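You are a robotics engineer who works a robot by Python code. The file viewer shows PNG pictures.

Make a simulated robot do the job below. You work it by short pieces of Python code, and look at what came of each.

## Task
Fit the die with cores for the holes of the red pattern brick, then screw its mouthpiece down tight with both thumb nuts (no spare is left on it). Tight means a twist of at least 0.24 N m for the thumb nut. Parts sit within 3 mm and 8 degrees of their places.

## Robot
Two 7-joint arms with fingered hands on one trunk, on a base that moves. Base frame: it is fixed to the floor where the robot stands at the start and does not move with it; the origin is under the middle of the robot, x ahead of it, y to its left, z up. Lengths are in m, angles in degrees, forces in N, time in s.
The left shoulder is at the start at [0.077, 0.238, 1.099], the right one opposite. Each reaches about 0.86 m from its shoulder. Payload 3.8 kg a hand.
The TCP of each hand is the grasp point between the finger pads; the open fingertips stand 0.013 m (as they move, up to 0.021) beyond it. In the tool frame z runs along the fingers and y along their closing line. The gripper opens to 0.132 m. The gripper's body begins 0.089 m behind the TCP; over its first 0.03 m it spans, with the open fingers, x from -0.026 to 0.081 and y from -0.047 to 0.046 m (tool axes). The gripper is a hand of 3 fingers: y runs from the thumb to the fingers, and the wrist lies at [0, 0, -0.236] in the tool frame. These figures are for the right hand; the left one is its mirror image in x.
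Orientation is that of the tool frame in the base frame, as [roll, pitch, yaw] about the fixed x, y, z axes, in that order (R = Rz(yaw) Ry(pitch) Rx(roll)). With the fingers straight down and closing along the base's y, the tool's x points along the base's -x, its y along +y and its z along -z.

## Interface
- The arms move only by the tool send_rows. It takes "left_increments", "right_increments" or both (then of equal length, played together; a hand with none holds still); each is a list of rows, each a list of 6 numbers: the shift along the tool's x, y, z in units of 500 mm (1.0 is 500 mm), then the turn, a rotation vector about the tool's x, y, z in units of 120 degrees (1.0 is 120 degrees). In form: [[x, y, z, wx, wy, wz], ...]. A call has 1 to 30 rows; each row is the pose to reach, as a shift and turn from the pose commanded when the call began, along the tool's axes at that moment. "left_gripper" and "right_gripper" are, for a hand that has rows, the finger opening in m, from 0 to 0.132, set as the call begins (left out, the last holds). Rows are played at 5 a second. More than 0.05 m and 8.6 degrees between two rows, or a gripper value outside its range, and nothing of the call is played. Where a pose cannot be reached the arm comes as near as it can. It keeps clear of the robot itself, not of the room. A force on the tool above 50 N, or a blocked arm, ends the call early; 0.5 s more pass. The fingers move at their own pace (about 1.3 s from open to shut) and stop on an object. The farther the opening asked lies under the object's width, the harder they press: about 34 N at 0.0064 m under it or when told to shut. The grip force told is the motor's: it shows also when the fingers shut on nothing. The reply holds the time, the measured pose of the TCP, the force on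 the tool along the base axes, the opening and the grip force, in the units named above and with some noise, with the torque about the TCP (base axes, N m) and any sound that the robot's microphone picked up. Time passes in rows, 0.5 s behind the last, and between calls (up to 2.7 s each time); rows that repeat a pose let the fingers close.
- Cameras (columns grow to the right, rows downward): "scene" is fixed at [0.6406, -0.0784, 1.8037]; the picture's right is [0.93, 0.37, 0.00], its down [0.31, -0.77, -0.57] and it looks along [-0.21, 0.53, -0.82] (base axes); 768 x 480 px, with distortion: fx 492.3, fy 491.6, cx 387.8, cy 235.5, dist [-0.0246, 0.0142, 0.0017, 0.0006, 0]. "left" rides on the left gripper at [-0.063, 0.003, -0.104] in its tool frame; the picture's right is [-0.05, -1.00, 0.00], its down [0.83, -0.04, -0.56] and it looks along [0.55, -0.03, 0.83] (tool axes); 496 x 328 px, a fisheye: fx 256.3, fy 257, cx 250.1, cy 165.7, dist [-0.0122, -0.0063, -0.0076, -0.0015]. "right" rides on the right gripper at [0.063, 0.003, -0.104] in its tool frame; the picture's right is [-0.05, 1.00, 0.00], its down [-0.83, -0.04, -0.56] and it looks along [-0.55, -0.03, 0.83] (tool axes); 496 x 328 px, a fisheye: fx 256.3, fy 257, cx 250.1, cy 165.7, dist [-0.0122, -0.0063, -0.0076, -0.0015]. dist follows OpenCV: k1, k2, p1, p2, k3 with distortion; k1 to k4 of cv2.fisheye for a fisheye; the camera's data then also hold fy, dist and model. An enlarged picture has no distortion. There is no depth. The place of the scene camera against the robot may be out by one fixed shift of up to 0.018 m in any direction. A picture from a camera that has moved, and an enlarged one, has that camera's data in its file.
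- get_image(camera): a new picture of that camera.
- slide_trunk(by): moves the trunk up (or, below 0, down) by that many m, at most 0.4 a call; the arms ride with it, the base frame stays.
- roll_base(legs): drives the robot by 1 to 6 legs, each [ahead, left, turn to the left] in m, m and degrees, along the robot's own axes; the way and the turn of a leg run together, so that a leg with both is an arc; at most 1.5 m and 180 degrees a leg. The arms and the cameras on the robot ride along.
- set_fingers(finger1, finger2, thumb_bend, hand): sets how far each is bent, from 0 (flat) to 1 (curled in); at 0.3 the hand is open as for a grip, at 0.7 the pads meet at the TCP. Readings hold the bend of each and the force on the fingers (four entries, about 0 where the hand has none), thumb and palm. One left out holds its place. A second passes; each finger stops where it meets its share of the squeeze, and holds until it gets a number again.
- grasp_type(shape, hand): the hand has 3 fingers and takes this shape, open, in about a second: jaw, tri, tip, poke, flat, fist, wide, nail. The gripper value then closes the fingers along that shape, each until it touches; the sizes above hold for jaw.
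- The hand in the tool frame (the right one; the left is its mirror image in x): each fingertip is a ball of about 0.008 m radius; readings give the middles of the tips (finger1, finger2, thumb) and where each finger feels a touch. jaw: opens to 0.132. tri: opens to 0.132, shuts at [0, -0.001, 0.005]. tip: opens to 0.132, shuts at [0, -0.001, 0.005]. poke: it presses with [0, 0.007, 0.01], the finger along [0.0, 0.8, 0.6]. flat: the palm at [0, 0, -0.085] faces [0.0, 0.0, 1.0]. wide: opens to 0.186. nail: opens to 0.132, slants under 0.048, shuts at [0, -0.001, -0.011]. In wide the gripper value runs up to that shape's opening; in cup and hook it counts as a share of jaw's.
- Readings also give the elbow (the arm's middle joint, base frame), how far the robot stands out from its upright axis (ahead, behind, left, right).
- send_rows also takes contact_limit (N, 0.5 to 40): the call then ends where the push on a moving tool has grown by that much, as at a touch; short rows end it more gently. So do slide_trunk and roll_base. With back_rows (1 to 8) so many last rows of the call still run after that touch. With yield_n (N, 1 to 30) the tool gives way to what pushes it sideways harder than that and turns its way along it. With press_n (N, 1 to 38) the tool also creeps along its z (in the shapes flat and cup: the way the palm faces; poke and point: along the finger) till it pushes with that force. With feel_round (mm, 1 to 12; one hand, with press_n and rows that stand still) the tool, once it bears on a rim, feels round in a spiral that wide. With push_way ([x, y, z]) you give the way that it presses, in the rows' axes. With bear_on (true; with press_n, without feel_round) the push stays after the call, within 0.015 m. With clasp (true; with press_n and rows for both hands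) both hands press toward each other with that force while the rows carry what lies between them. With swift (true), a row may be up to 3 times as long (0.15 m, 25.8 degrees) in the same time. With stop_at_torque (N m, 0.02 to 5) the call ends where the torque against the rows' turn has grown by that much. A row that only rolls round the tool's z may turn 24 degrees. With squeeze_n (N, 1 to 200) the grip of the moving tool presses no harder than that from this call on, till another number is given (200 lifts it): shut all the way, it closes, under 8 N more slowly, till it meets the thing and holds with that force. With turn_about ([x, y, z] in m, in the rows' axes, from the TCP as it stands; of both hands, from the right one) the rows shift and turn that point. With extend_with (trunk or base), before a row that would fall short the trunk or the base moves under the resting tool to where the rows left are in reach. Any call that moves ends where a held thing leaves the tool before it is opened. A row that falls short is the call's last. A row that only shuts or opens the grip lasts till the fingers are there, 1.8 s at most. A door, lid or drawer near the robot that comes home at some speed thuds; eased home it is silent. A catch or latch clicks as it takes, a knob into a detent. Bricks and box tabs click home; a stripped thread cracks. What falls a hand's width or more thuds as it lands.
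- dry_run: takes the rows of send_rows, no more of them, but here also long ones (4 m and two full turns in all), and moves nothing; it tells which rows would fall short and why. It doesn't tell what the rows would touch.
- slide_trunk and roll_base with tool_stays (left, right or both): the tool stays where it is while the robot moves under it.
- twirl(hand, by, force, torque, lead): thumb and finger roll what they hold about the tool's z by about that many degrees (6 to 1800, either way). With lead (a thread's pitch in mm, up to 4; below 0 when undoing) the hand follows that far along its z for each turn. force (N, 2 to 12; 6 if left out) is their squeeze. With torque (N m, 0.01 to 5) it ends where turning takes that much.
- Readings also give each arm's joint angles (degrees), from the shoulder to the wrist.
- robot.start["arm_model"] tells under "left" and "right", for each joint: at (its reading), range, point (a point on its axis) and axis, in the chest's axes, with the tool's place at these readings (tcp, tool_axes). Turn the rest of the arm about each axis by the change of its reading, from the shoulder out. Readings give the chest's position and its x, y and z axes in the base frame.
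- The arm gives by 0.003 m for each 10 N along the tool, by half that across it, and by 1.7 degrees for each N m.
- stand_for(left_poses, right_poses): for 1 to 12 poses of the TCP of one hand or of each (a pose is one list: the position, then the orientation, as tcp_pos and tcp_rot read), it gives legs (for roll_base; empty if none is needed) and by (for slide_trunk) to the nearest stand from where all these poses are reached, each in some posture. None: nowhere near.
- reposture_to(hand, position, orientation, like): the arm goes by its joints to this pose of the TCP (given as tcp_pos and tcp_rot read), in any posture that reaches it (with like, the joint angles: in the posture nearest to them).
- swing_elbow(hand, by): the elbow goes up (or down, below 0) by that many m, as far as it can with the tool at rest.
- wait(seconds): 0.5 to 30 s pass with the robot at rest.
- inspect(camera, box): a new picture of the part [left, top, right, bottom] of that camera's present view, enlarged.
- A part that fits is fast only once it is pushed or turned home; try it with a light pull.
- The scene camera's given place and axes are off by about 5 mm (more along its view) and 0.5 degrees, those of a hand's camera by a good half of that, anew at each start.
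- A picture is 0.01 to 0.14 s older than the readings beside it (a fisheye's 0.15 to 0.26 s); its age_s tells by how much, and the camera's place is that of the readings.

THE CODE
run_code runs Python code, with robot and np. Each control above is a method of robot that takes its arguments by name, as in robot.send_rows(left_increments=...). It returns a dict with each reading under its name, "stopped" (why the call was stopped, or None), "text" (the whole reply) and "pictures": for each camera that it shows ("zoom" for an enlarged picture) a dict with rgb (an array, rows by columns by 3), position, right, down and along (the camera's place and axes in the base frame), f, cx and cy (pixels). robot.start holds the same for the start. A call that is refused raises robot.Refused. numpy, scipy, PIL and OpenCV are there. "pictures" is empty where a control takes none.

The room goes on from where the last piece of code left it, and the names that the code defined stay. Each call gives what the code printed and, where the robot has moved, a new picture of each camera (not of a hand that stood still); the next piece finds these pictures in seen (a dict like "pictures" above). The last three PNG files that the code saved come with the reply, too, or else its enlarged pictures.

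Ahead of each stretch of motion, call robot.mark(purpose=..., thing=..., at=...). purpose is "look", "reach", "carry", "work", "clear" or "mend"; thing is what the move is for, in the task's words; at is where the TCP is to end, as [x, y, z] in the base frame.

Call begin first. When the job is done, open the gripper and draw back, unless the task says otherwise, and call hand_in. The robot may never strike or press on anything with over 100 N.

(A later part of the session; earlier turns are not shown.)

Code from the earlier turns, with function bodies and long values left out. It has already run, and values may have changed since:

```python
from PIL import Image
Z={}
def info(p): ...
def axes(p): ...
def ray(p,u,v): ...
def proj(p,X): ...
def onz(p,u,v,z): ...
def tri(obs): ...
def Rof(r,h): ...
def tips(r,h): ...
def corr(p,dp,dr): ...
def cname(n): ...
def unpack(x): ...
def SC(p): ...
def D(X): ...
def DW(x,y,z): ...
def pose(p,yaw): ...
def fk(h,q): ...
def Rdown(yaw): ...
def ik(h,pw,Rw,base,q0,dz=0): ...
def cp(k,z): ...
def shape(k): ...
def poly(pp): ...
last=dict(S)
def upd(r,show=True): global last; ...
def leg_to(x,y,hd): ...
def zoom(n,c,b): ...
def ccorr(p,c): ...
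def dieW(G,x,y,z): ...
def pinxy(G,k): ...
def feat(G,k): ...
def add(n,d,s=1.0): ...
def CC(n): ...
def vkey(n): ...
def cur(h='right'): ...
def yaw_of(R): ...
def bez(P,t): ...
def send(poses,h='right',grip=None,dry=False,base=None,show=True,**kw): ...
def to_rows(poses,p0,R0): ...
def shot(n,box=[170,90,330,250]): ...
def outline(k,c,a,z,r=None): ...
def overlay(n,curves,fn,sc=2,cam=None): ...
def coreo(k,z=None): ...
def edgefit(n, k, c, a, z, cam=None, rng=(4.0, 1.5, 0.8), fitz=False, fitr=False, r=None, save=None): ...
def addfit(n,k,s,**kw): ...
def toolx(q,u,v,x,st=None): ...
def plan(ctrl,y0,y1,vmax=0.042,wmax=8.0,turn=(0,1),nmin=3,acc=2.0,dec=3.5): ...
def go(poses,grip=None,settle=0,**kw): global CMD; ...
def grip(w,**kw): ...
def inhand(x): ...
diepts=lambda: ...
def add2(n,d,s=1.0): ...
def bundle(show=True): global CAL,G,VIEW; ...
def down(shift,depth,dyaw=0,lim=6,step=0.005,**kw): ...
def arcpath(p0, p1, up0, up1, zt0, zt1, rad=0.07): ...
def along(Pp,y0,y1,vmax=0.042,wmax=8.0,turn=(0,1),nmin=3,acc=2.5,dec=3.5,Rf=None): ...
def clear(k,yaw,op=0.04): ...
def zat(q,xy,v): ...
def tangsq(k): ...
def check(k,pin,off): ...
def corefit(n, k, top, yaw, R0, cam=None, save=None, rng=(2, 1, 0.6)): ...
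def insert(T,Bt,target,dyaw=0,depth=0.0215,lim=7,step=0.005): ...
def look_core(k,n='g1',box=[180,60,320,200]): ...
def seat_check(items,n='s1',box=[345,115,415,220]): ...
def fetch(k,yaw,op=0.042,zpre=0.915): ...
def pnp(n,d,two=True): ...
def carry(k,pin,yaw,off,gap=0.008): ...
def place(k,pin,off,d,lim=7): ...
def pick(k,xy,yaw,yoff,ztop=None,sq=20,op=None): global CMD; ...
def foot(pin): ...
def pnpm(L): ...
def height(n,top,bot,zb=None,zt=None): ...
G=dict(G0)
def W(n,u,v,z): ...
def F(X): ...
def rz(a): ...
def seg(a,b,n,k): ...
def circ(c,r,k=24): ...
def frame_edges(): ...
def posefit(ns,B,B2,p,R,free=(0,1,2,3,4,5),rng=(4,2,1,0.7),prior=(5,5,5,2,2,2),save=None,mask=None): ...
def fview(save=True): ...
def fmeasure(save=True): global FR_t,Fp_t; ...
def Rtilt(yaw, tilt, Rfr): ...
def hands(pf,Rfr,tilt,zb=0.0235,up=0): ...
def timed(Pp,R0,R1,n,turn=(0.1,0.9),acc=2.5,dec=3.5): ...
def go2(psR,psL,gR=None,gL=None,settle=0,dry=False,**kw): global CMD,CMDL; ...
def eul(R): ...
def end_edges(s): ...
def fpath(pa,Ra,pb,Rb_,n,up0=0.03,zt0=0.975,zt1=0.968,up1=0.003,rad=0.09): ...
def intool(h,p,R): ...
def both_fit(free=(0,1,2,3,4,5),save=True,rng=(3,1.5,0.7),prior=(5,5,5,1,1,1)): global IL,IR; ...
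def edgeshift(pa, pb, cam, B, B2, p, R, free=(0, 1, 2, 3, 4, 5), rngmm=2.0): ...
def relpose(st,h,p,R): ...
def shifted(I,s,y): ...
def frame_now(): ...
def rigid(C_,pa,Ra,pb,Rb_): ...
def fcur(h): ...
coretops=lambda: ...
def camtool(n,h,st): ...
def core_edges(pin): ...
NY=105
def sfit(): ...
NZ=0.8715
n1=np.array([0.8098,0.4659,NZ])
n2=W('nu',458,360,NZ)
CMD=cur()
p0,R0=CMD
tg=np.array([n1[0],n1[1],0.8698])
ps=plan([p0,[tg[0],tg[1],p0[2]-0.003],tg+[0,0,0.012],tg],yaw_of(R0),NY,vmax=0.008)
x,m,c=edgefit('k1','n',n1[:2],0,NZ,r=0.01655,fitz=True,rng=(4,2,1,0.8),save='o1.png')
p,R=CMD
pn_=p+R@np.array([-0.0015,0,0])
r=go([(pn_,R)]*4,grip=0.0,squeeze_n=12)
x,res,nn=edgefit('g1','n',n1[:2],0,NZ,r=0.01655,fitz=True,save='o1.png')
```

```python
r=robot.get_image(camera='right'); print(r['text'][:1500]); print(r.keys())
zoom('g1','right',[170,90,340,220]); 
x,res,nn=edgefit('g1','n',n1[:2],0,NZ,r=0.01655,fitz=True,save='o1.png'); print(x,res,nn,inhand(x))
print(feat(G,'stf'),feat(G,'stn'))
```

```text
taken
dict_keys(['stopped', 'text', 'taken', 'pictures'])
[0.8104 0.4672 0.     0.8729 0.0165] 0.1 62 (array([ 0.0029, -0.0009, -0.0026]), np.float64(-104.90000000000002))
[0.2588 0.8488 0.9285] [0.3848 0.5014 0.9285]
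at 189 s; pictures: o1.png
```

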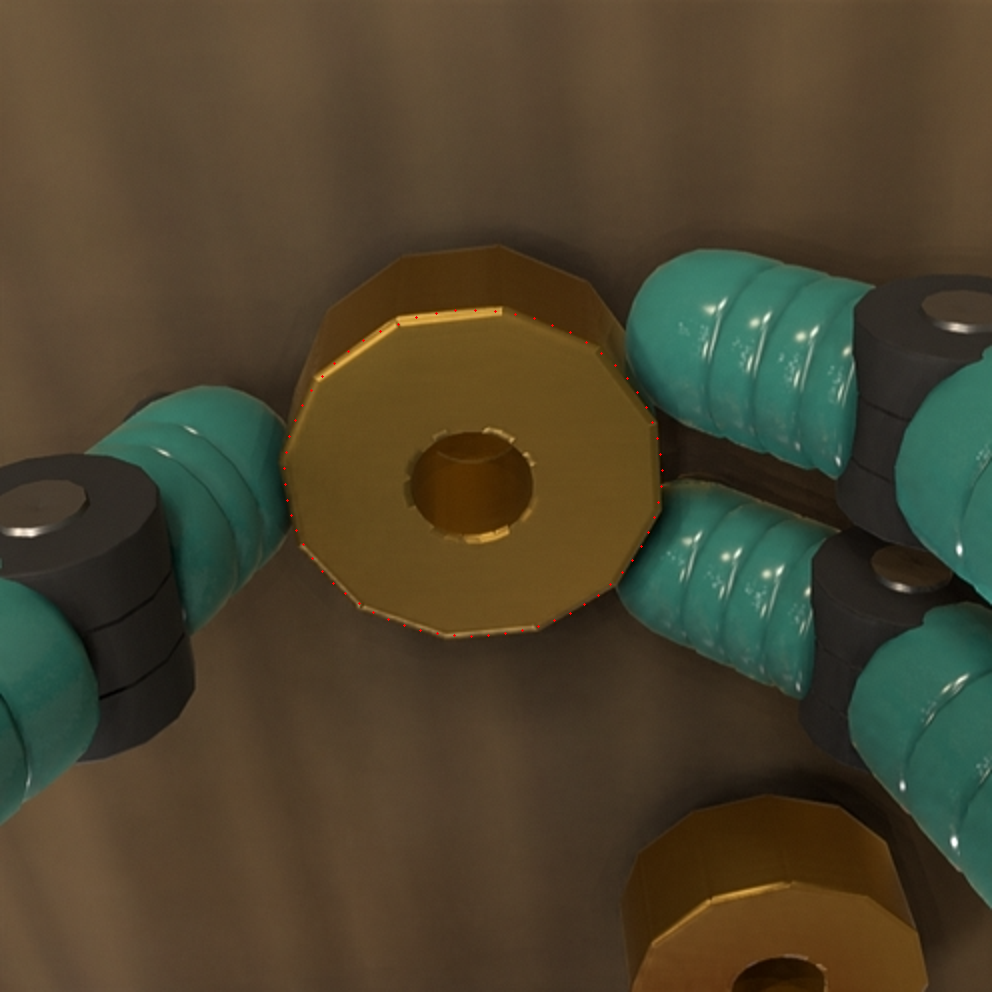

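```python
r=grip(0.0,squeeze_n=12)
zoom('g1','right',[170,90,340,220]); 
x,res,nn=edgefit('g1','n',n1[:2],0,NZ,r=0.01655,fitz=True,save='o1.png'); print(x,res,nn,inhand(x))
stn=feat(G,'stn'); stf=feat(G,'stf')
for tgt,nm in((stn,'near'),(stf,'far')):
    P=arcpath(CMD[0],[tgt[0],tgt[1],0.965],0.02,0.005,0.99,1.0)
    ps=along(P,105,110)
    print(nm); send(ps,dry=True,base=CMD)
```

```text
t 190.0 stop: None | tcp [0.8116, 0.4648, 0.8701] [179.8, -0.1, 104.9] F [-1.3, -0.3, 0.5] T [0.01, 0.01, -0.04] w 0.0266 g 8.1
  tips [[0.0122, 0.0197, 0.0055], [-0.0129, 0.0174, 0.0046], [-0.0003, -0.0227, 0.0036]] ff [3.3, 2.9, 0.0, 0.1, 6.4, 0.0] [('right_touch', [[0.0072, 0.0153, 0.0055], [-0.007, 0.0126, 0.0046], [0.0003, -0.0173, 0.0039]])]
[0.8099 0.4679 0.     0.8734 0.0165] 0.13 46 (array([ 0.0034, -0.0009, -0.0033]), np.float64(-104.90000000000002))
near
16 every row is in reach
right fingertips at the last pose, as now bent (base frame): [[0.401, 0.521, 0.96], [0.406, 0.497, 0.96], [0.364, 0.495, 0.961]]
far
22 every row is in reach
right fingertips at the last pose, as now bent (base frame): [[0.275, 0.868, 0.96], [0.281, 0.845, 0.96], [0.239, 0.843, 0.961]]
at 190 s; pictures: scene, o1.png
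```

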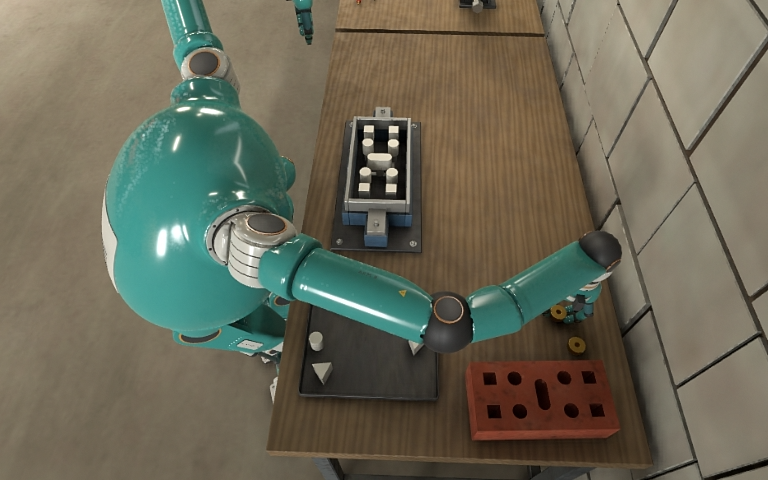

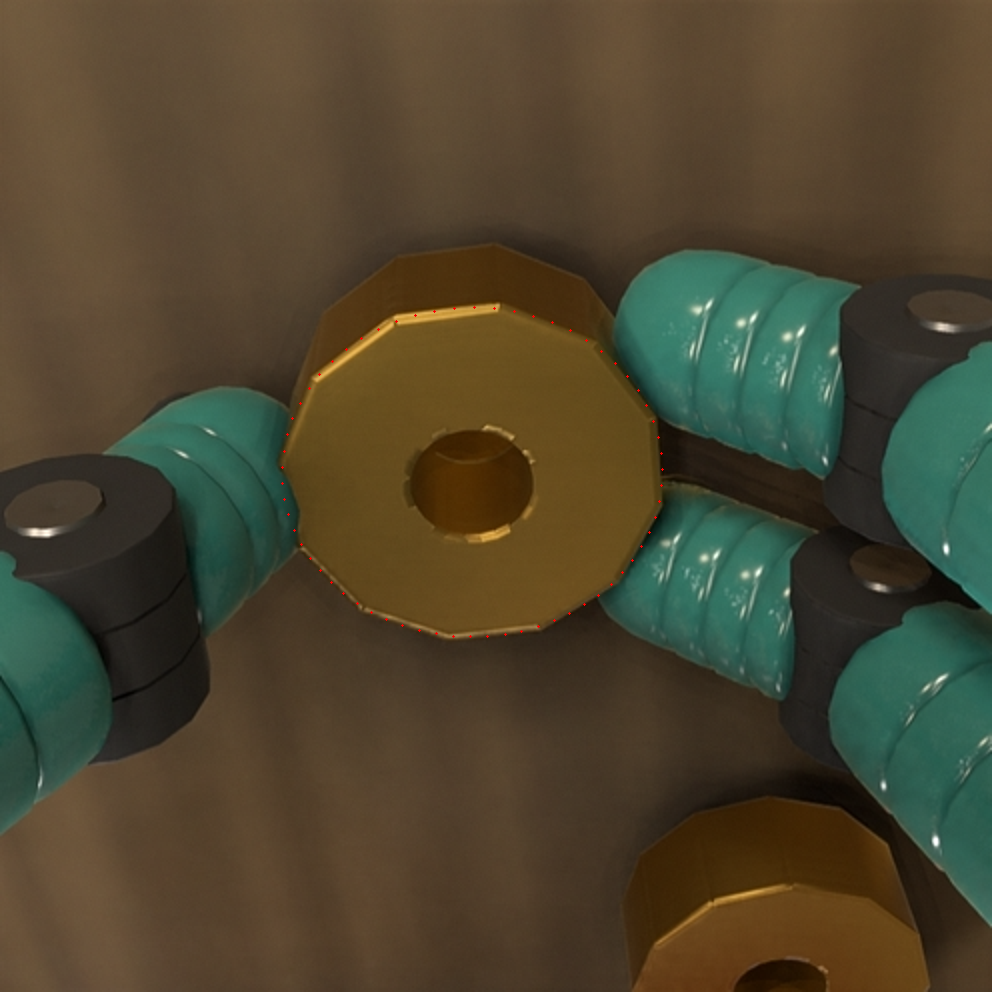

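```python
tg=np.array([stn[0],stn[1],0.986])-Rdown(110)@np.array([0.0015,0,0])
robot.mark(purpose='carry',thing='thumb nut',at=[round(stn[0],4),round(stn[1],4),0.945])
P=arcpath(CMD[0],tg,0.02,0.002,0.975,1.0)
ps=along(P,105,110)
r=go(ps,settle=2)
print(r['right_fingertips'],r['right_finger forces'],r['right_joint angles'])
zoom('h1','right',[170,60,340,220]); Image.fromarray(np.array(Z['h1']['rgb'])).save('a.png')
zoom('s1','scene',[340,170,420,260]); Image.fromarray(np.array(Z['s1']['rgb'])).save('b.png')
```

```text
t 193.8 stop: None | tcp [0.3838, 0.502, 0.986] [179.6, 0.1, 109.9] F [-0.4, 0.5, -0.7] T [-0.02, -0.02, -0.03] w 0.026 g 12.1
[[0.012, 0.0196, 0.0054], [-0.0129, 0.0174, 0.0046], [-0.0003, -0.0227, 0.0036]] [5.7, 4.9, 0.1, 0.0, 9.4, 0.0] [110.5, 65.6, -57.9, 136.9, -69.6, 95.8, -57.5]
at 194 s; pictures: scene, right, a.png, b.png
```

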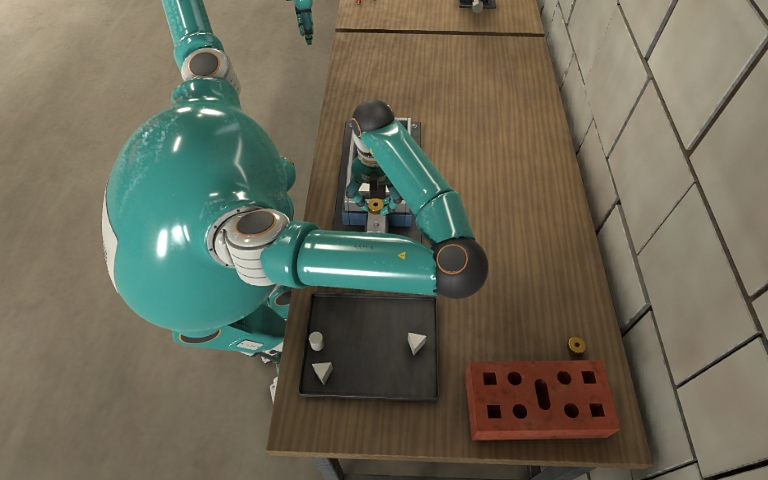

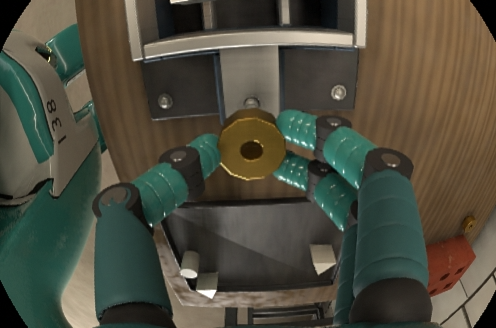

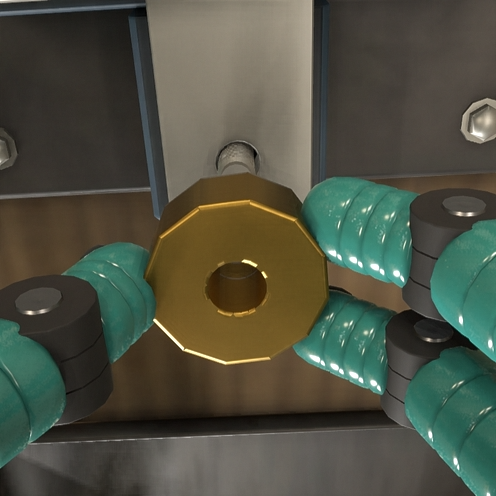

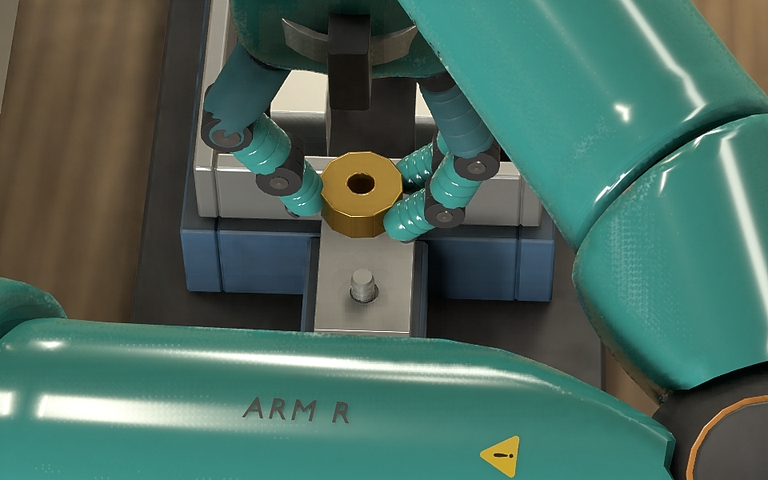

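```python
zoom('h1b','right',[215,85,290,185]); zoom('s1b','scene',[358,192,396,236])
p0,R0=cur()
for n in('h1b','s1b'):
    Image.fromarray(np.array(Z[n]['rgb'])).save(n+'.png'); print(Z[n]['rgb'].shape)
def circ(c,r,n=40):
    t=np.linspace(0,2*np.pi,n,endpoint=False); return np.c_[c[0]+r*np.cos(t),c[1]+r*np.sin(t),c[2]+0*t]
for n in('h1','h1b','s1b'):
    for z in (0.987,0.989,0.991):
        x,res,nn=edgefit(n,'n',stn[:2],0,z,r=0.01655); print(n,z,np.round((x[:2]-stn[:2])*1000,2),res,nn)
    x,res,nn=edgefit(n,'n',stn[:2],0,0.989,r=0.01655,fitz=True); print(n,'free',np.round((x[:2]-stn[:2])*1000,2),x[3],res,nn)
    if n!='h1': overlay(n,[outline('n',x[:2],0,x[3],0.01655),circ(stn,0.0048),circ([stn[0],stn[1],0.916],0.0065)],'o'+n+'.png',sc=2)
```

```text
(496, 496, 3)
(480, 768, 3)
h1 0.987 [0.24 0.06] 0.33 42
h1 0.989 [-0.25  1.49] 0.18 42
h1 0.991 [-0.49  2.8 ] 0.16 41
h1 free [-0.36  2.38] 0.9902766024990508 0.15 41
h1b 0.987 [0.09 0.65] 0.26 52
h1b 0.989 [-0.09  1.57] 0.19 49
h1b 0.991 [-0.57  2.74] 0.21 46
h1b free [-0.23  2.  ] 0.9896695412146935 0.16 48
s1b 0.987 [-0.57  1.87] 0.14 50
s1b 0.989 [0.07 0.42] 0.18 50
s1b 0.991 [ 0.69 -1.04] 0.18 50
s1b free [-2.92  7.2 ] 0.9796712257292617 0.14 50
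at 194 s; pictures: s1b.png, oh1b.png, os1b.png
```

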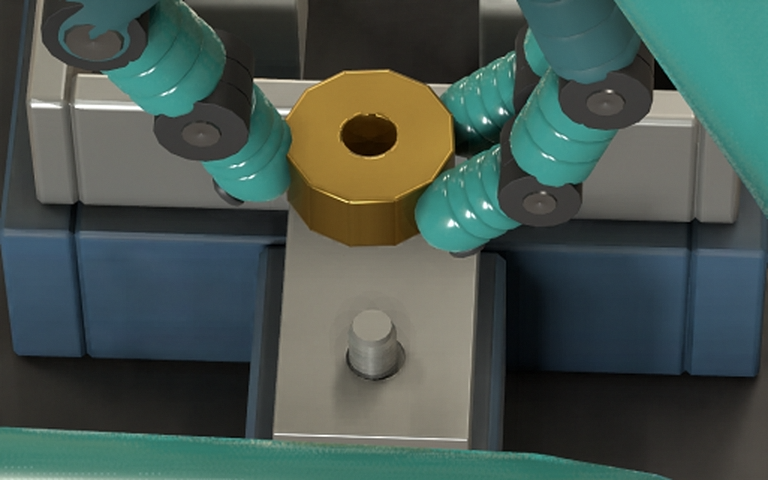

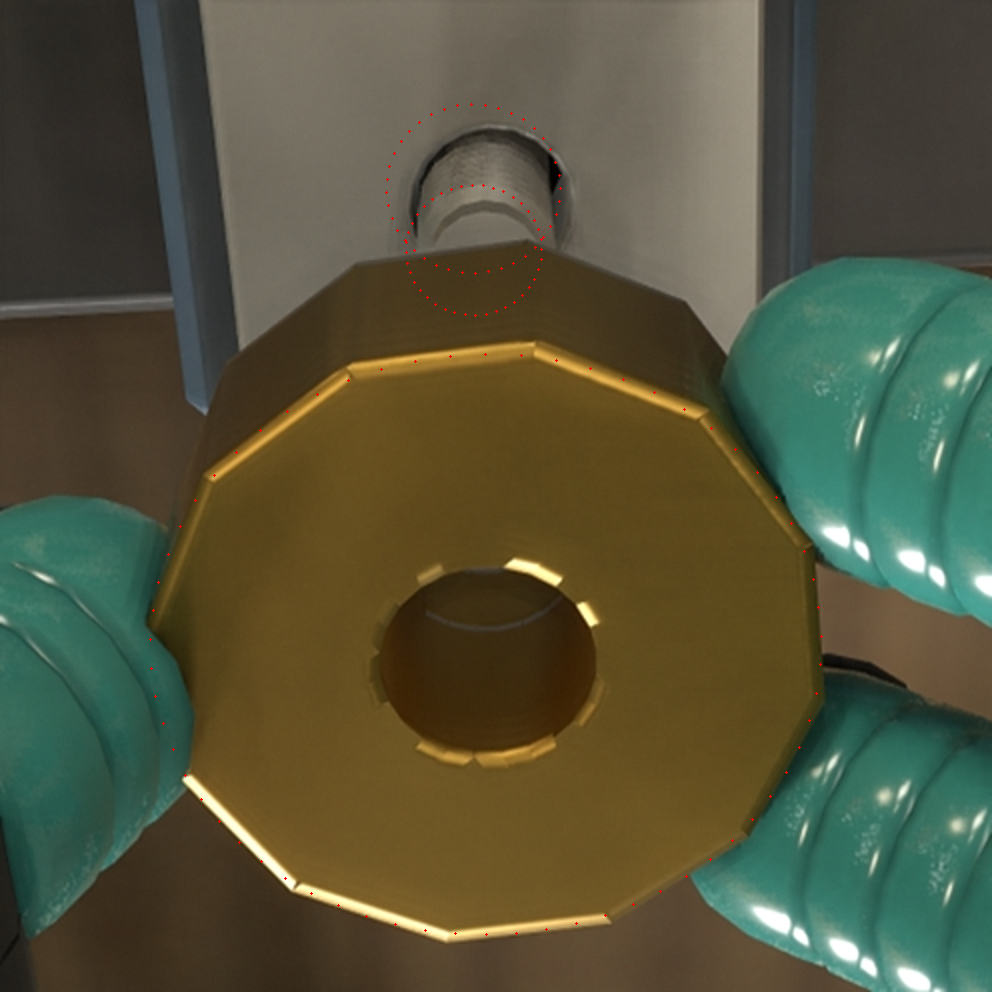

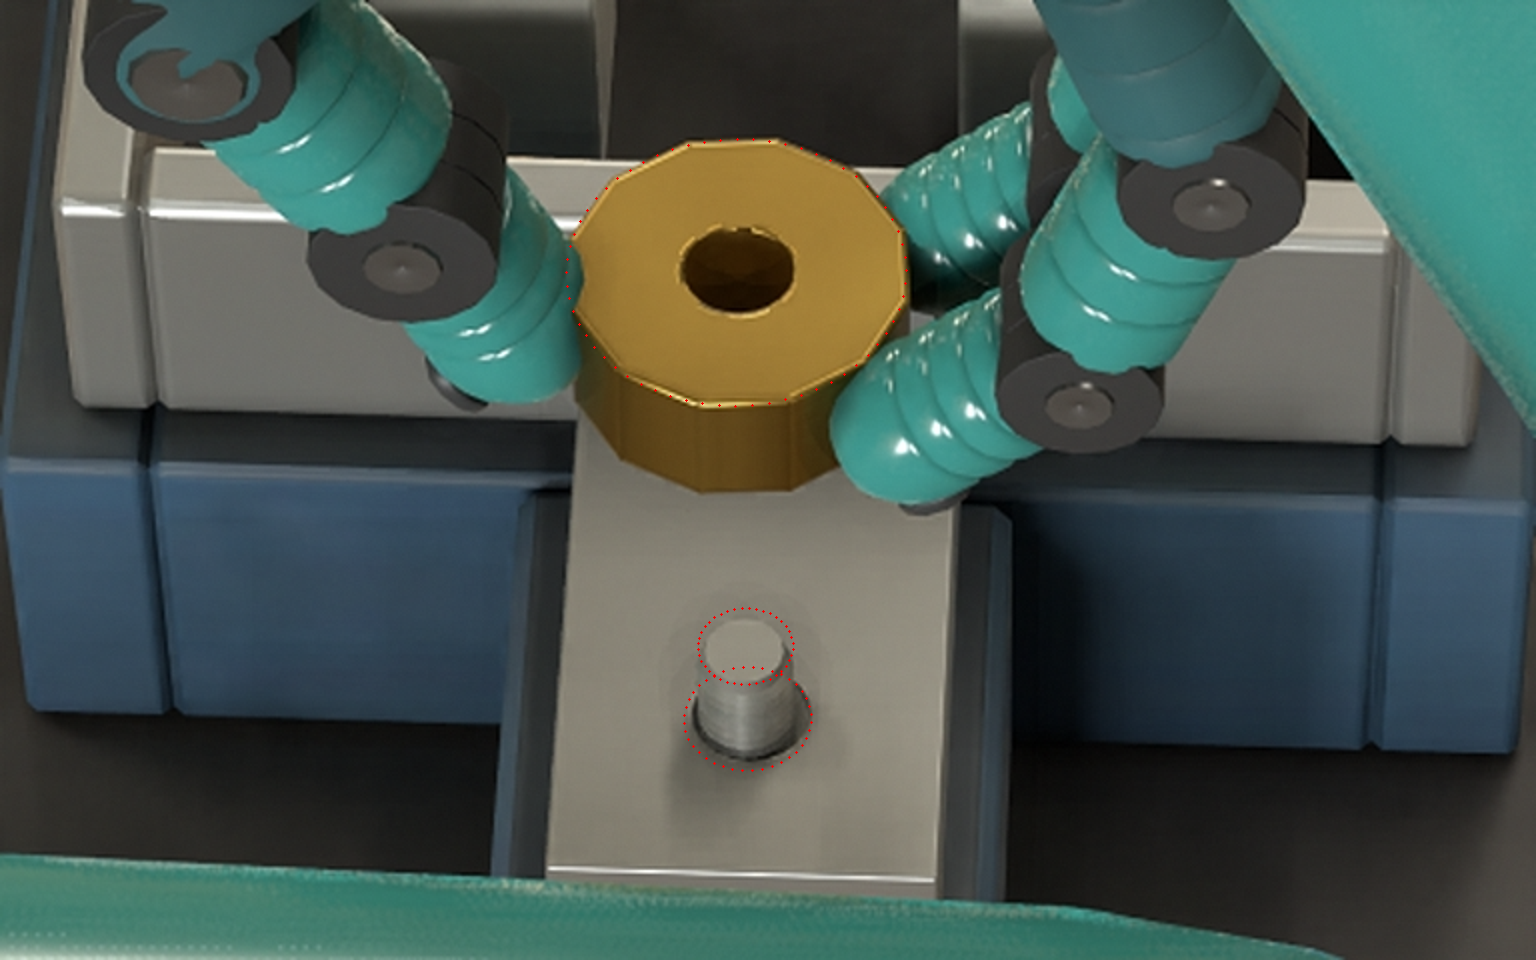

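```python
p,R=CMD
d=np.array([0.0008,-0.0017,0])
zs=[0.005,0.011,0.017,0.023,0.029,0.034,0.037,0.039,0.041,0.043,0.045,0.047]
ps=[(p+d*min(1,(i+1)/3)-[0,0,z],R) for i,z in enumerate(zs)]
r=go(ps,contact_limit=3)
print(r['right_fingertips'],r['right_finger forces'],r['text'][:300])
zoom('h2','right',[205,75,300,195]); zoom('s2','scene',[358,196,396,240])
for n in('h2','s2'):
    for z in (0.944,0.946,0.948):
        x,res,nn=edgefit(n,'n',stn[:2],0,z,r=0.01655); print(n,z,np.round((x[:2]-stn[:2])*1000,2),res,nn)
    Image.fromarray(np.array(Z[n]['rgb'])).save(n+'.png')
```

```text
t 196.5 stop: stopped in row 10 (right hand): the force on the tool changed by as much as was asked; the commanded pose now lies on the row's line, as far along as the tool got | tcp [0.3874, 0.4995, 0.9471] [179.7, 0.1, 109.9] F [0.5, -0.2, -0.3] T [0.0, -0.02, 0.01] w 0.026 g 11.7
[[0.012, 0.0196, 0.0054], [-0.0129, 0.0174, 0.0046], [-0.0003, -0.0227, 0.0036]] [6.5, 5.6, 0.0, 0.0, 10.5, 0.0] clock: 196.5
left_tcp_pos: [0.0016, 0.9436, 1.0277]
left_tcp_rot: [-179.8, -0.4, -145.0]
left_wrist_force: [-0.2, -0.1, 0.6]
left_ft_torque: [0.0, 0.03, -0.01]
left_width: 0.0236
left_grasp_force: 0.0
left_shape: jaw
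left_bend: [0.63, 0.63, 0.63]
left_finger forces: [0.0, 0.0, 0.1, 0.0, 0.0, 0.1]
le
h2 0.944 [ 2.78 -2.45] 0.28 40
h2 0.946 [ 2.35 -1.91] 0.29 49
h2 0.948 [ 1.91 -1.4 ] 0.29 50
s2 0.944 [0.16 3.58] 0.13 46
s2 0.946 [0.77 2.19] 0.13 46
s2 0.948 [1.4  0.81] 0.14 46
at 197 s; pictures: scene, right, h2.png, s2.png
```

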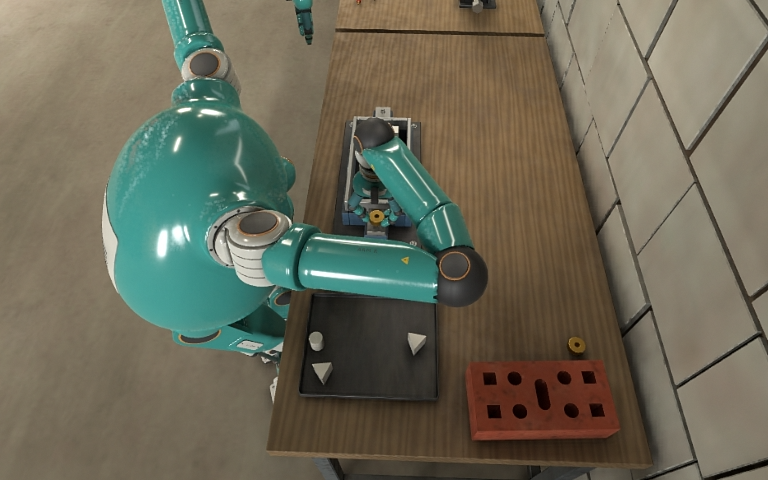

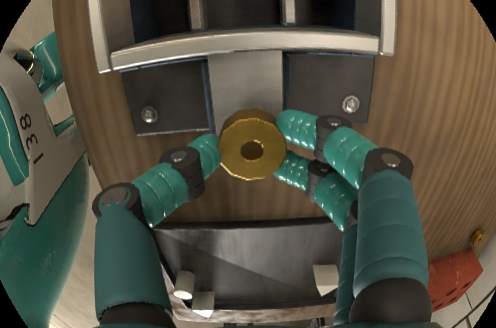

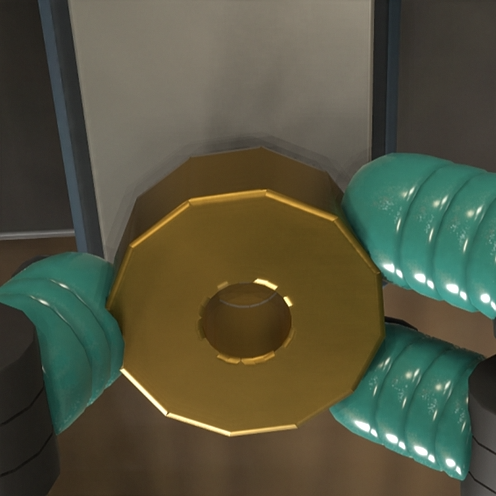

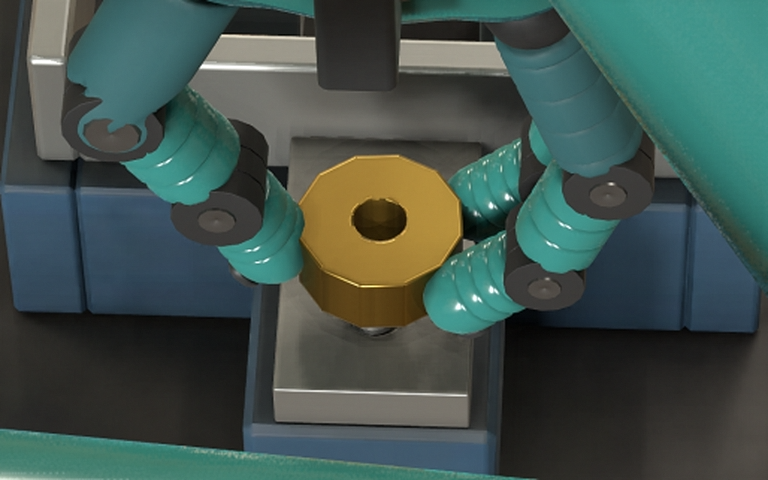

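```python
print(robot.dry_run(right_increments=[[0]*6])['text'])
rows=[[0,-0.0008/0.5,0,0,0,0],[0,-0.0016/0.5,0,0,0,0]]+[[0,-0.0018/0.5,0,0,0,0]]*3
r=upd(robot.send_rows(right_increments=rows,press_n=3)); CMD=cur()
print(r['right_fingertips'],r['right_finger forces'],[ (k,r[k]) for k in r if 'touch' in k or 'sound' in k])
print([l for l in r['text'].split('\n') if not l.startswith(('left_','right_'))])
def nutscene(n,box,st,zs):
    zoom(n,'scene',box)
    for z in zs:
        x,res,nn=edgefit(n,'n',st[:2],0,z,r=0.01655); d=(x[:2]-st[:2])*1000; print(n,z,'ex,ey',np.round([d@[0.94,0.341],d@[-0.341,0.94]],2),res,nn)
    Image.fromarray(np.array(Z[n]['rgb'])).save(n+'.png')
nutscene('s2',[358,196,396,240],stn,(0.944,0.946,0.948))
zoom('h2','right',[205,75,300,195]); Image.fromarray(np.array(Z['h2']['rgb'])).save('h2.png')
```

```text
every row is in reach
right fingertips at the last pose, as now bent (base frame): [[0.401, 0.517, 0.941], [0.407, 0.494, 0.941], [0.366, 0.492, 0.942]]
t 197.7 stop: None | tcp [0.3854, 0.499, 0.9432] [179.6, 0.1, 109.9] F [0.1, 0.1, 1.5] T [0.05, -0.03, -0.02] w 0.026 g 11.9
[[0.012, 0.0196, 0.0054], [-0.0129, 0.0174, 0.0046], [-0.0003, -0.0227, 0.0036]] [6.4, 5.4, 0.1, 0.0, 9.9, 0.1] [('right_touch', [[0.0083, 0.0146, 0.0052], [-0.0071, 0.0137, 0.0052], [-0.0001, -0.0155, 0.0034]])]
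['clock: 197.7', "right joints allow a turn about the tool's z of: [230.0, -120.0]", 'trunk travel left (down, up): [-0.407, 0.074]', 'robot x, y, heading: [0.0668, 0.3718, 43.9]', 'stands out: [0.436, 0.28, 0.617, 0.489]', 'chest position: [0.0911, 0.3937, 1.1085]', 'chest axes: [[0.6658, 0.6371, -0.3883], [-0.6913, 0.7225, 0.0], [0.2806, 0.2684, 0.9215]]']
s2 0.944 ex,ey [-0.36  0.71] 0.13 47
s2 0.946 ex,ey [-0.24 -0.81] 0.12 47
s2 0.948 ex,ey [-0.19 -2.34] 0.16 48
at 198 s; pictures: scene, right, s2.png, h2.png
```

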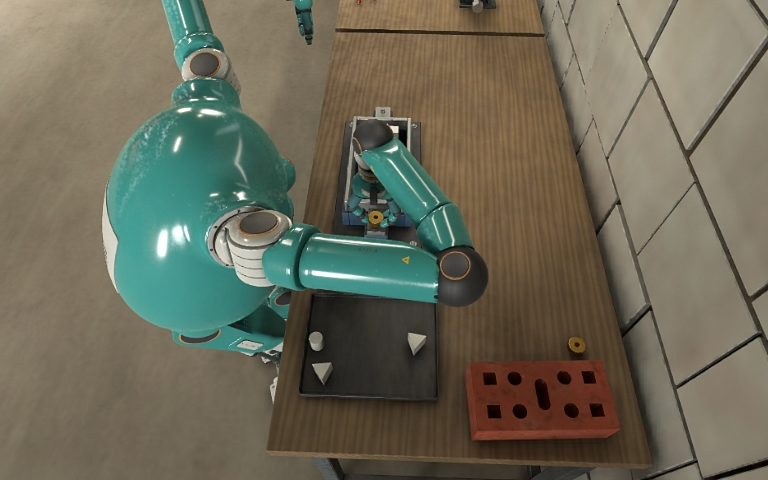

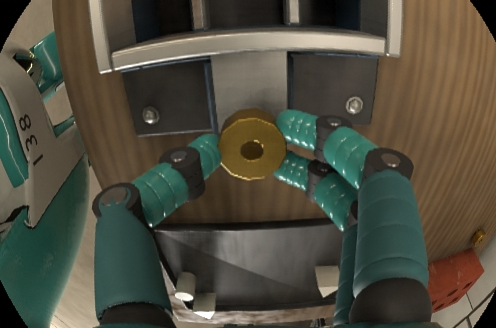

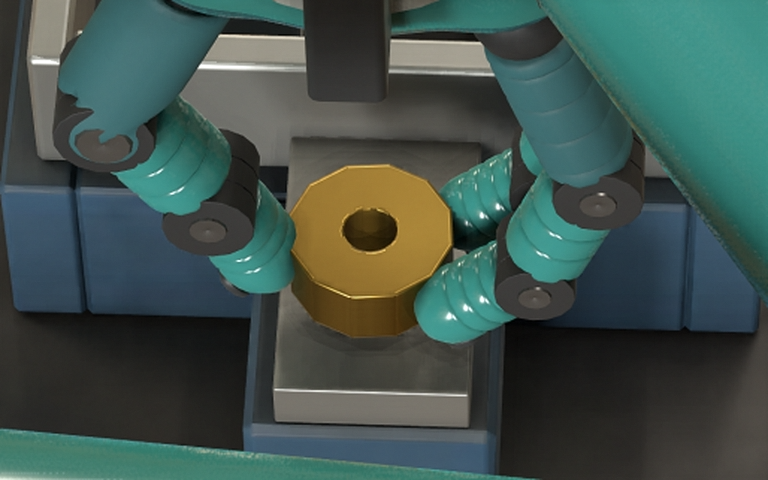

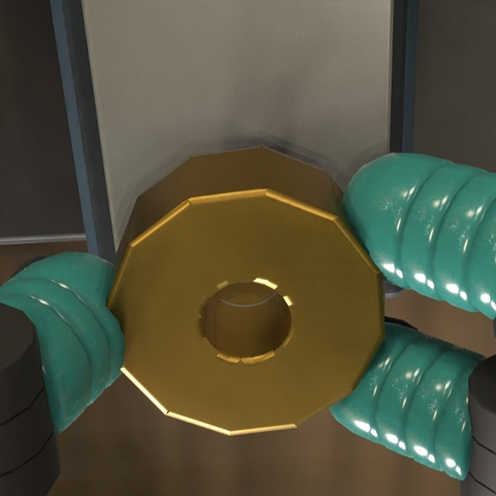

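```python
robot.mark(purpose='work',thing='thumb nut',at=[round(stn[0],4),round(stn[1],4),0.934])
r=upd(robot.twirl(hand='right',by=360,lead=1.5,torque=0.3,force=8)); CMD=cur()
print(r['right_fingertips'],r['right_finger forces'],[ (k,r[k]) for k in r if 'touch' in k or 'sound' in k])
print([l for l in r['text'].split('\n') if not l.startswith(('left_','right_'))])
nutscene('s2',[358,196,396,240],stn,(0.940,0.942,0.944))
zoom('h2','right',[205,75,300,195]); Image.fromarray(np.array(Z['h2']['rgb'])).save('h2.png')
```

```text
t 216.5 stop: None | tcp [0.3858, 0.5012, 0.9422] [-179.8, 0.1, -70.4] F [-0.4, -0.4, 0.0] T [0.04, -0.02, -0.02] w 0.0351 g 0.1
[[0.0123, 0.0249, 0.005], [-0.0114, 0.0252, 0.0058], [-0.0003, -0.026, 0.0031]] [0.0, 0.0, 0.0, 0.0, 0.1, 0.0] []
['clock: 216.5', 'trunk travel left (down, up): [-0.407, 0.075]', 'robot x, y, heading: [0.0667, 0.3718, 43.9]', 'stands out: [0.436, 0.28, 0.617, 0.488]', 'chest position: [0.0912, 0.3937, 1.1082]', 'chest axes: [[0.6657, 0.637, -0.3888], [-0.6914, 0.7225, 0.0], [0.2809, 0.2688, 0.9213]]', 'fingers rolled: 360.0', 'strokes: 3']
s2 0.94 ex,ey [-0.68  2.54] 0.22 55
s2 0.942 ex,ey [-0.63  1.08] 0.22 55
s2 0.944 ex,ey [-0.55 -0.39] 0.19 55
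at 217 s; pictures: scene, right, s2.png, h2.png
```

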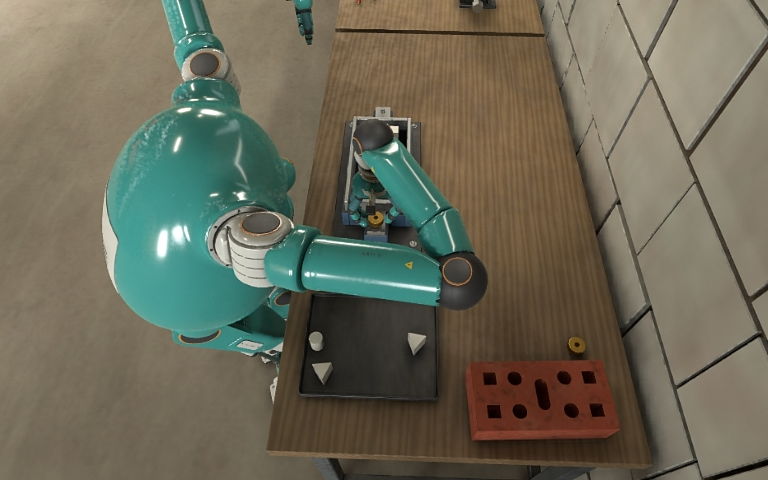

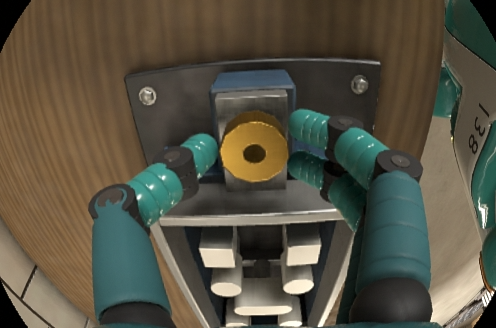

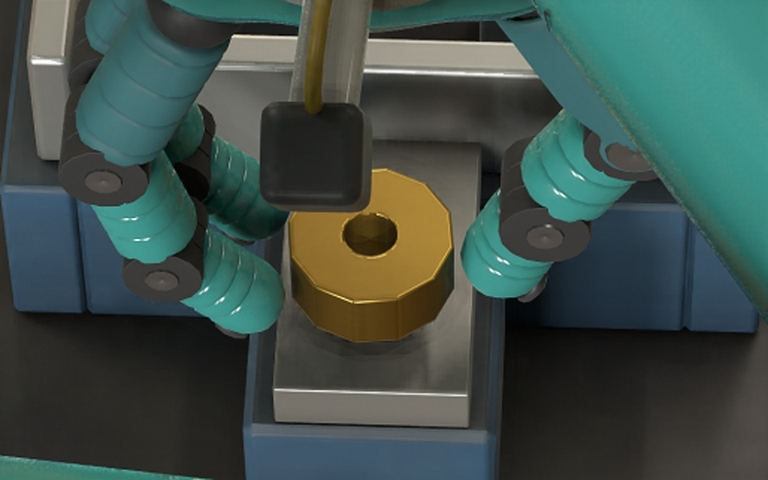

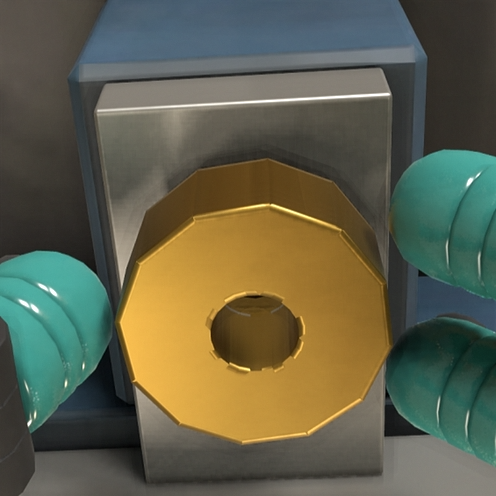

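```python
print(last['text'][last['text'].find('right_tcp_pos'):])
zoom('k1','right',[80,60,430,290]); Image.fromarray(np.array(Z['k1']['rgb'])).resize((Z['k1']['rgb'].shape[1]*2,Z['k1']['rgb'].shape[0]*2),Image.BICUBIC).save('a.png'); print(Z['k1']['rgb'].shape)
zoom('k2','right',[205,95,300,195])
x,res,nn=edgefit('k2','n',stn[:2],0,0.9435,r=0.01655,fitz=True); print(x,res,nn,inhand(x))
print(robot.dry_run(right_increments=[[0]*6])['text'])
```

```text
right_tcp_pos: [0.3858, 0.5012, 0.9422]
right_tcp_rot: [-179.8, 0.1, -70.4]
right_wrist_force: [-0.4, -0.4, 0.0]
right_mean force: [0.35, -0.09, 0.18]
right_ft_torque: [0.04, -0.02, -0.02]
right_width: 0.0351
right_grasp_force: 0.1
right_shape: tip
right_bend: [0.6, 0.59, 0.6]
right_finger forces: [0.0, 0.0, 0.0, 0.0, 0.1, 0.0]
right_fingertips: [[0.0123, 0.0249, 0.005], [-0.0114, 0.0252, 0.0058], [-0.0003, -0.026, 0.0031]]
right_joint angles: [101.6, 62.9, -56.5, 139.4, -77.8, 96.7, 124.7]
right_elbow: [0.6052, 0.3032, 1.1393]
trunk travel left (down, up): [-0.407, 0.075]
robot x, y, heading: [0.0667, 0.3718, 43.9]
stands out: [0.436, 0.28, 0.617, 0.488]
chest position: [0.0912, 0.3937, 1.1082]
chest axes: [[0.6657, 0.637, -0.3888], [-0.6914, 0.7225, 0.0], [0.2809, 0.2688, 0.9213]]
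fingers rolled: 360.0
strokes: 3
(496, 496, 3)
[0.3828 0.5022 0.     0.9433 0.0165] 0.19 63 (array([-0.0019,  0.0024, -0.0012]), np.float64(70.39999999999999))
every row is in reach
right fingertips at the last pose, as now bent (base frame): [[0.366, 0.481, 0.937], [0.358, 0.504, 0.937], [0.41, 0.51, 0.938]]
at 217 s; pictures: scene, a.png
```

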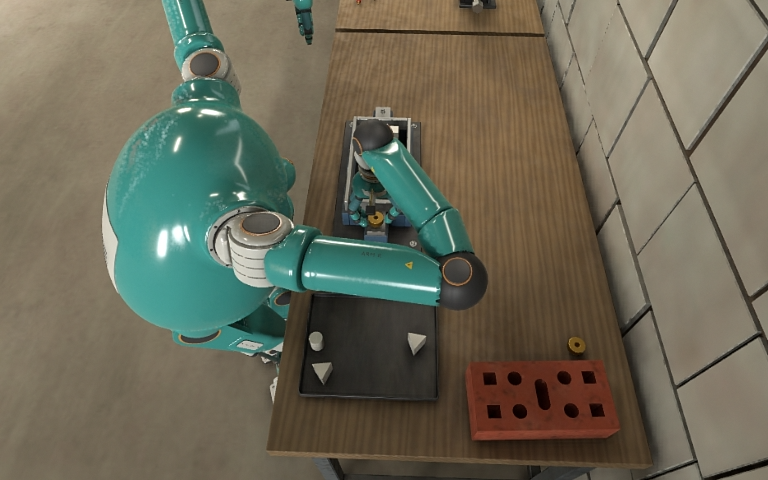

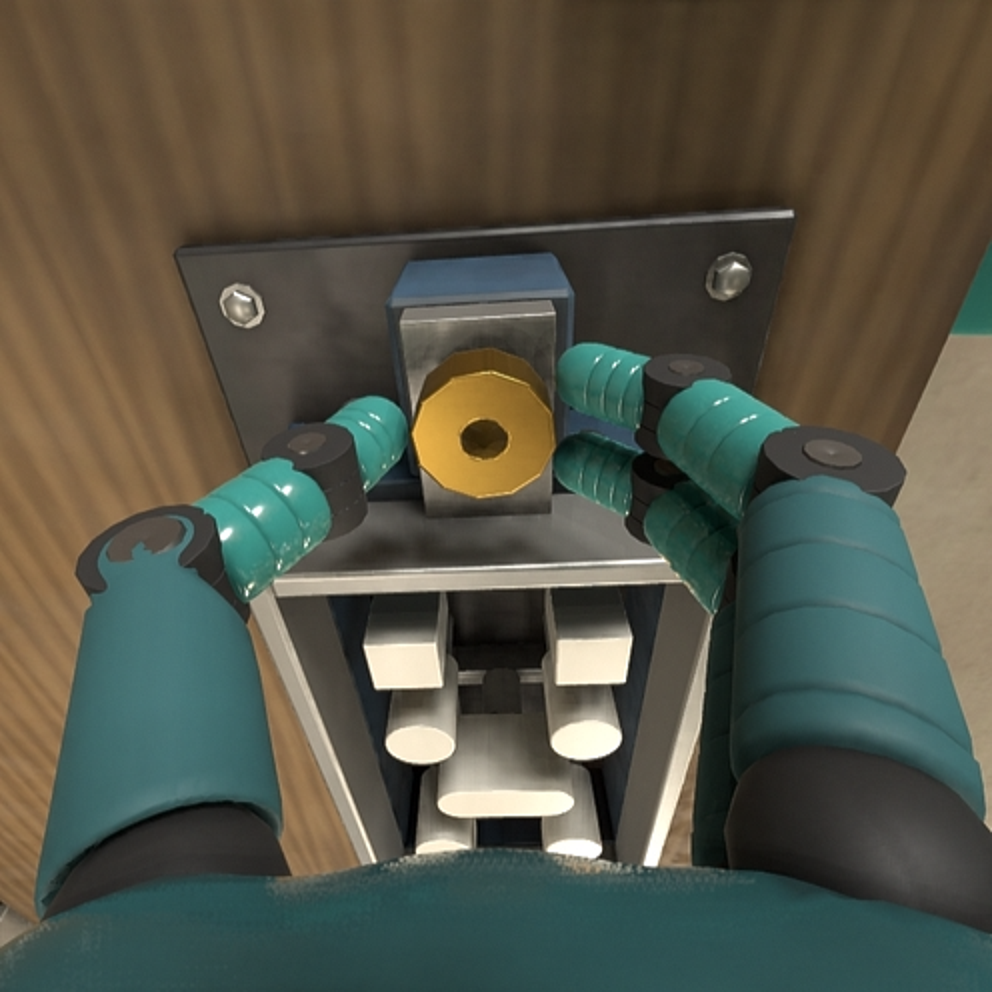

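```python
q=CC('k1'); p0,R0=cur()
def ontx(q,u,v,x):
    o,d=ray(q,u,v); o=R0.T@(o-p0); d=R0.T@d; return o+d*(x-o[0])/d[0]
for nm,u,v,x in[('th joint',305,443,0.010),('th joint2',145,535,0.011),('f1 joint',683,368,0.022),('f1 joint2',832,452,0.023),('f1 joint rim r',730,370,0.021),('f1 rim l',643,372,0.021),('f1 rim up',683,353,0.021)]:
    print(nm,np.round(ontx(q,u/2-0.25,v/2-0.25,x)*1000,1))
q2=CC('k2'); xn=np.array([0.3828,0.5022])
for nm,u,v,z in[('wall foot',490,514,0.916),('wall top outer',490,570,0.938),('wall top inner',490,589,0.938),('tab end',478,315,0.916)]:
    X=onz(q,u/2-0.25,v/2-0.25,z); d=(X[:2]-xn)*1000; print(nm,np.round([d@[0.94,0.341],d@[-0.341,0.94]],1))
```

```text
th joint [ 10.  -32.7 -18.8]
th joint2 [ 11.  -50.1 -46.1]
f1 joint [ 22.   39.2 -18.9]
f1 joint2 [ 23.   48.6 -49.5]
f1 joint rim r [ 21.   47.8 -18.6]
f1 rim l [ 21.   32.5 -17.6]
f1 rim up [21.  42.2 -9.8]
wall foot [ 0.2 44.7]
wall top outer [ 0.8 47.8]
wall top inner [ 1.2 55.8]
tab end [  0.3 -20.9]
at 217 s; pictures: none, as the robot has not moved
```

```python
def nut_tool(n,st,z):
    x,res,nn=edgefit(n,'n',st[:2],0,z,r=0.01655,fitz=True); q=CC(n)
    c=axes(q)@(np.array([x[0],x[1],x[3]])-np.array(q['position']))
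    A=np.array([[-0.05,1,0],[-0.83,-0.04,-0.56],[-0.55,-0.03,0.83]]); U,_,V=np.linalg.svd(A); A=U@V
    return np.round((A.T@c+[0.063,0.003,-0.104])*1000,1),res
print('held, yaw110',nut_tool('h1b',stn,0.989)); print('g1',nut_tool('g1',n1,0.873)); print('now',nut_tool('k2',stn,0.9435))
def rollrows(deg,dz=0.0,shift=(0,0),wmax=23.5,first=True):
    n=3
    while True:
        k=np.arange(n)+0.5; v=np.minimum(1,np.minimum(k/1.2,(n-k)/1.5))
        if v.sum()*wmax>=abs(deg): break
        n+=1
    u=np.cumsum(v)/v.sum()
    return ([[0]*6] if first else [])+[[shift[0]*a/0.5,shift[1]*a/0.5,dz*a/0.5,0,0,deg*a/120] for a in u]
rows=rollrows(-290); print(len(rows)); print(robot.dry_run(right_increments=rows)['text'])
```

```text
held, yaw110 (array([1.2, 0.4, 0.9]), 0.16)
g1 (array([1.1, 0.4, 0.7]), 0.14)
now (array([-2.1,  1.9,  3.4]), 0.19)
15
every row is in reach
right fingertips at the last pose, as now bent (base frame): [[0.36, 0.513, 0.937], [0.378, 0.528, 0.937], [0.402, 0.481, 0.938]]
at 217 s; pictures: scene
```

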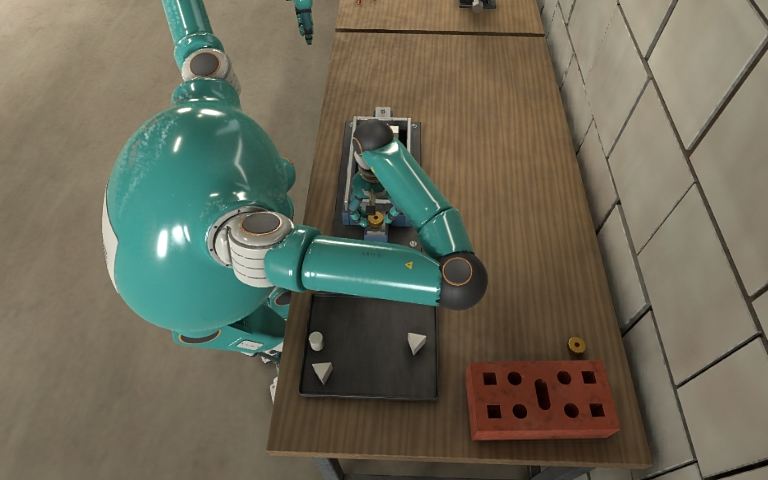

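```python
def back(deg,shift=(0,0),dz=0.0,w=0.039):
    rows=rollrows(-deg,first=False)
    s=[shift[0]/0.5,shift[1]/0.5,dz/0.5]
    rows=[s+[0,0,0]]+[s+r_[3:] for r_ in rows]
    return upd(robot.send_rows(right_increments=rows,right_gripper=w))
def fwd(deg,sq=9,tq=0.15,wmax=23.5):
    r=upd(robot.send_rows(right_increments=rollrows(deg,wmax=wmax),right_gripper=0.0,squeeze_n=sq,stop_at_torque=tq))
    print('   tips',r['right_fingertips'],'ff',r['right_finger forces'],[ (k,r[k]) for k in r if 'sound' in k]); return r
r=back(290,shift=(-0.0009,0.0013))
r=fwd(335)
nutscene('s2',[358,196,396,240],stn,(0.940,0.942))
zoom('k2','right',[205,95,300,195]); print(nut_tool('k2',stn,0.942)); Image.fromarray(np.array(Z['k2']['rgb'])).save('h2.png')
```

```text
t 220.0 stop: None | tcp [0.3841, 0.5009, 0.9414] [179.9, 0.2, -140.1] F [0.3, -0.1, -0.1] T [0.01, -0.01, 0.01] w 0.0388 g 0.0
t 224.4 stop: None | tcp [0.3826, 0.5007, 0.9402] [179.9, 0.0, -115.7] F [-1.5, -1.9, -0.8] T [-0.03, 0.01, 0.03] w 0.0255 g 9.8
   tips [[0.0124, 0.0162, 0.0047], [-0.0122, 0.0176, 0.0055], [0.0003, -0.0238, 0.0044]] ff [3.7, 4.7, 0.1, 0.0, 6.8, 0.0] []
s2 0.94 ex,ey [-0.44  1.46] 0.15 35
s2 0.942 ex,ey [-0.38 -0.04] 0.14 35
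(array([-4.2, -0.2,  5. ]), 0.15)
at 224 s; pictures: scene, right, s2.png, h2.png
```

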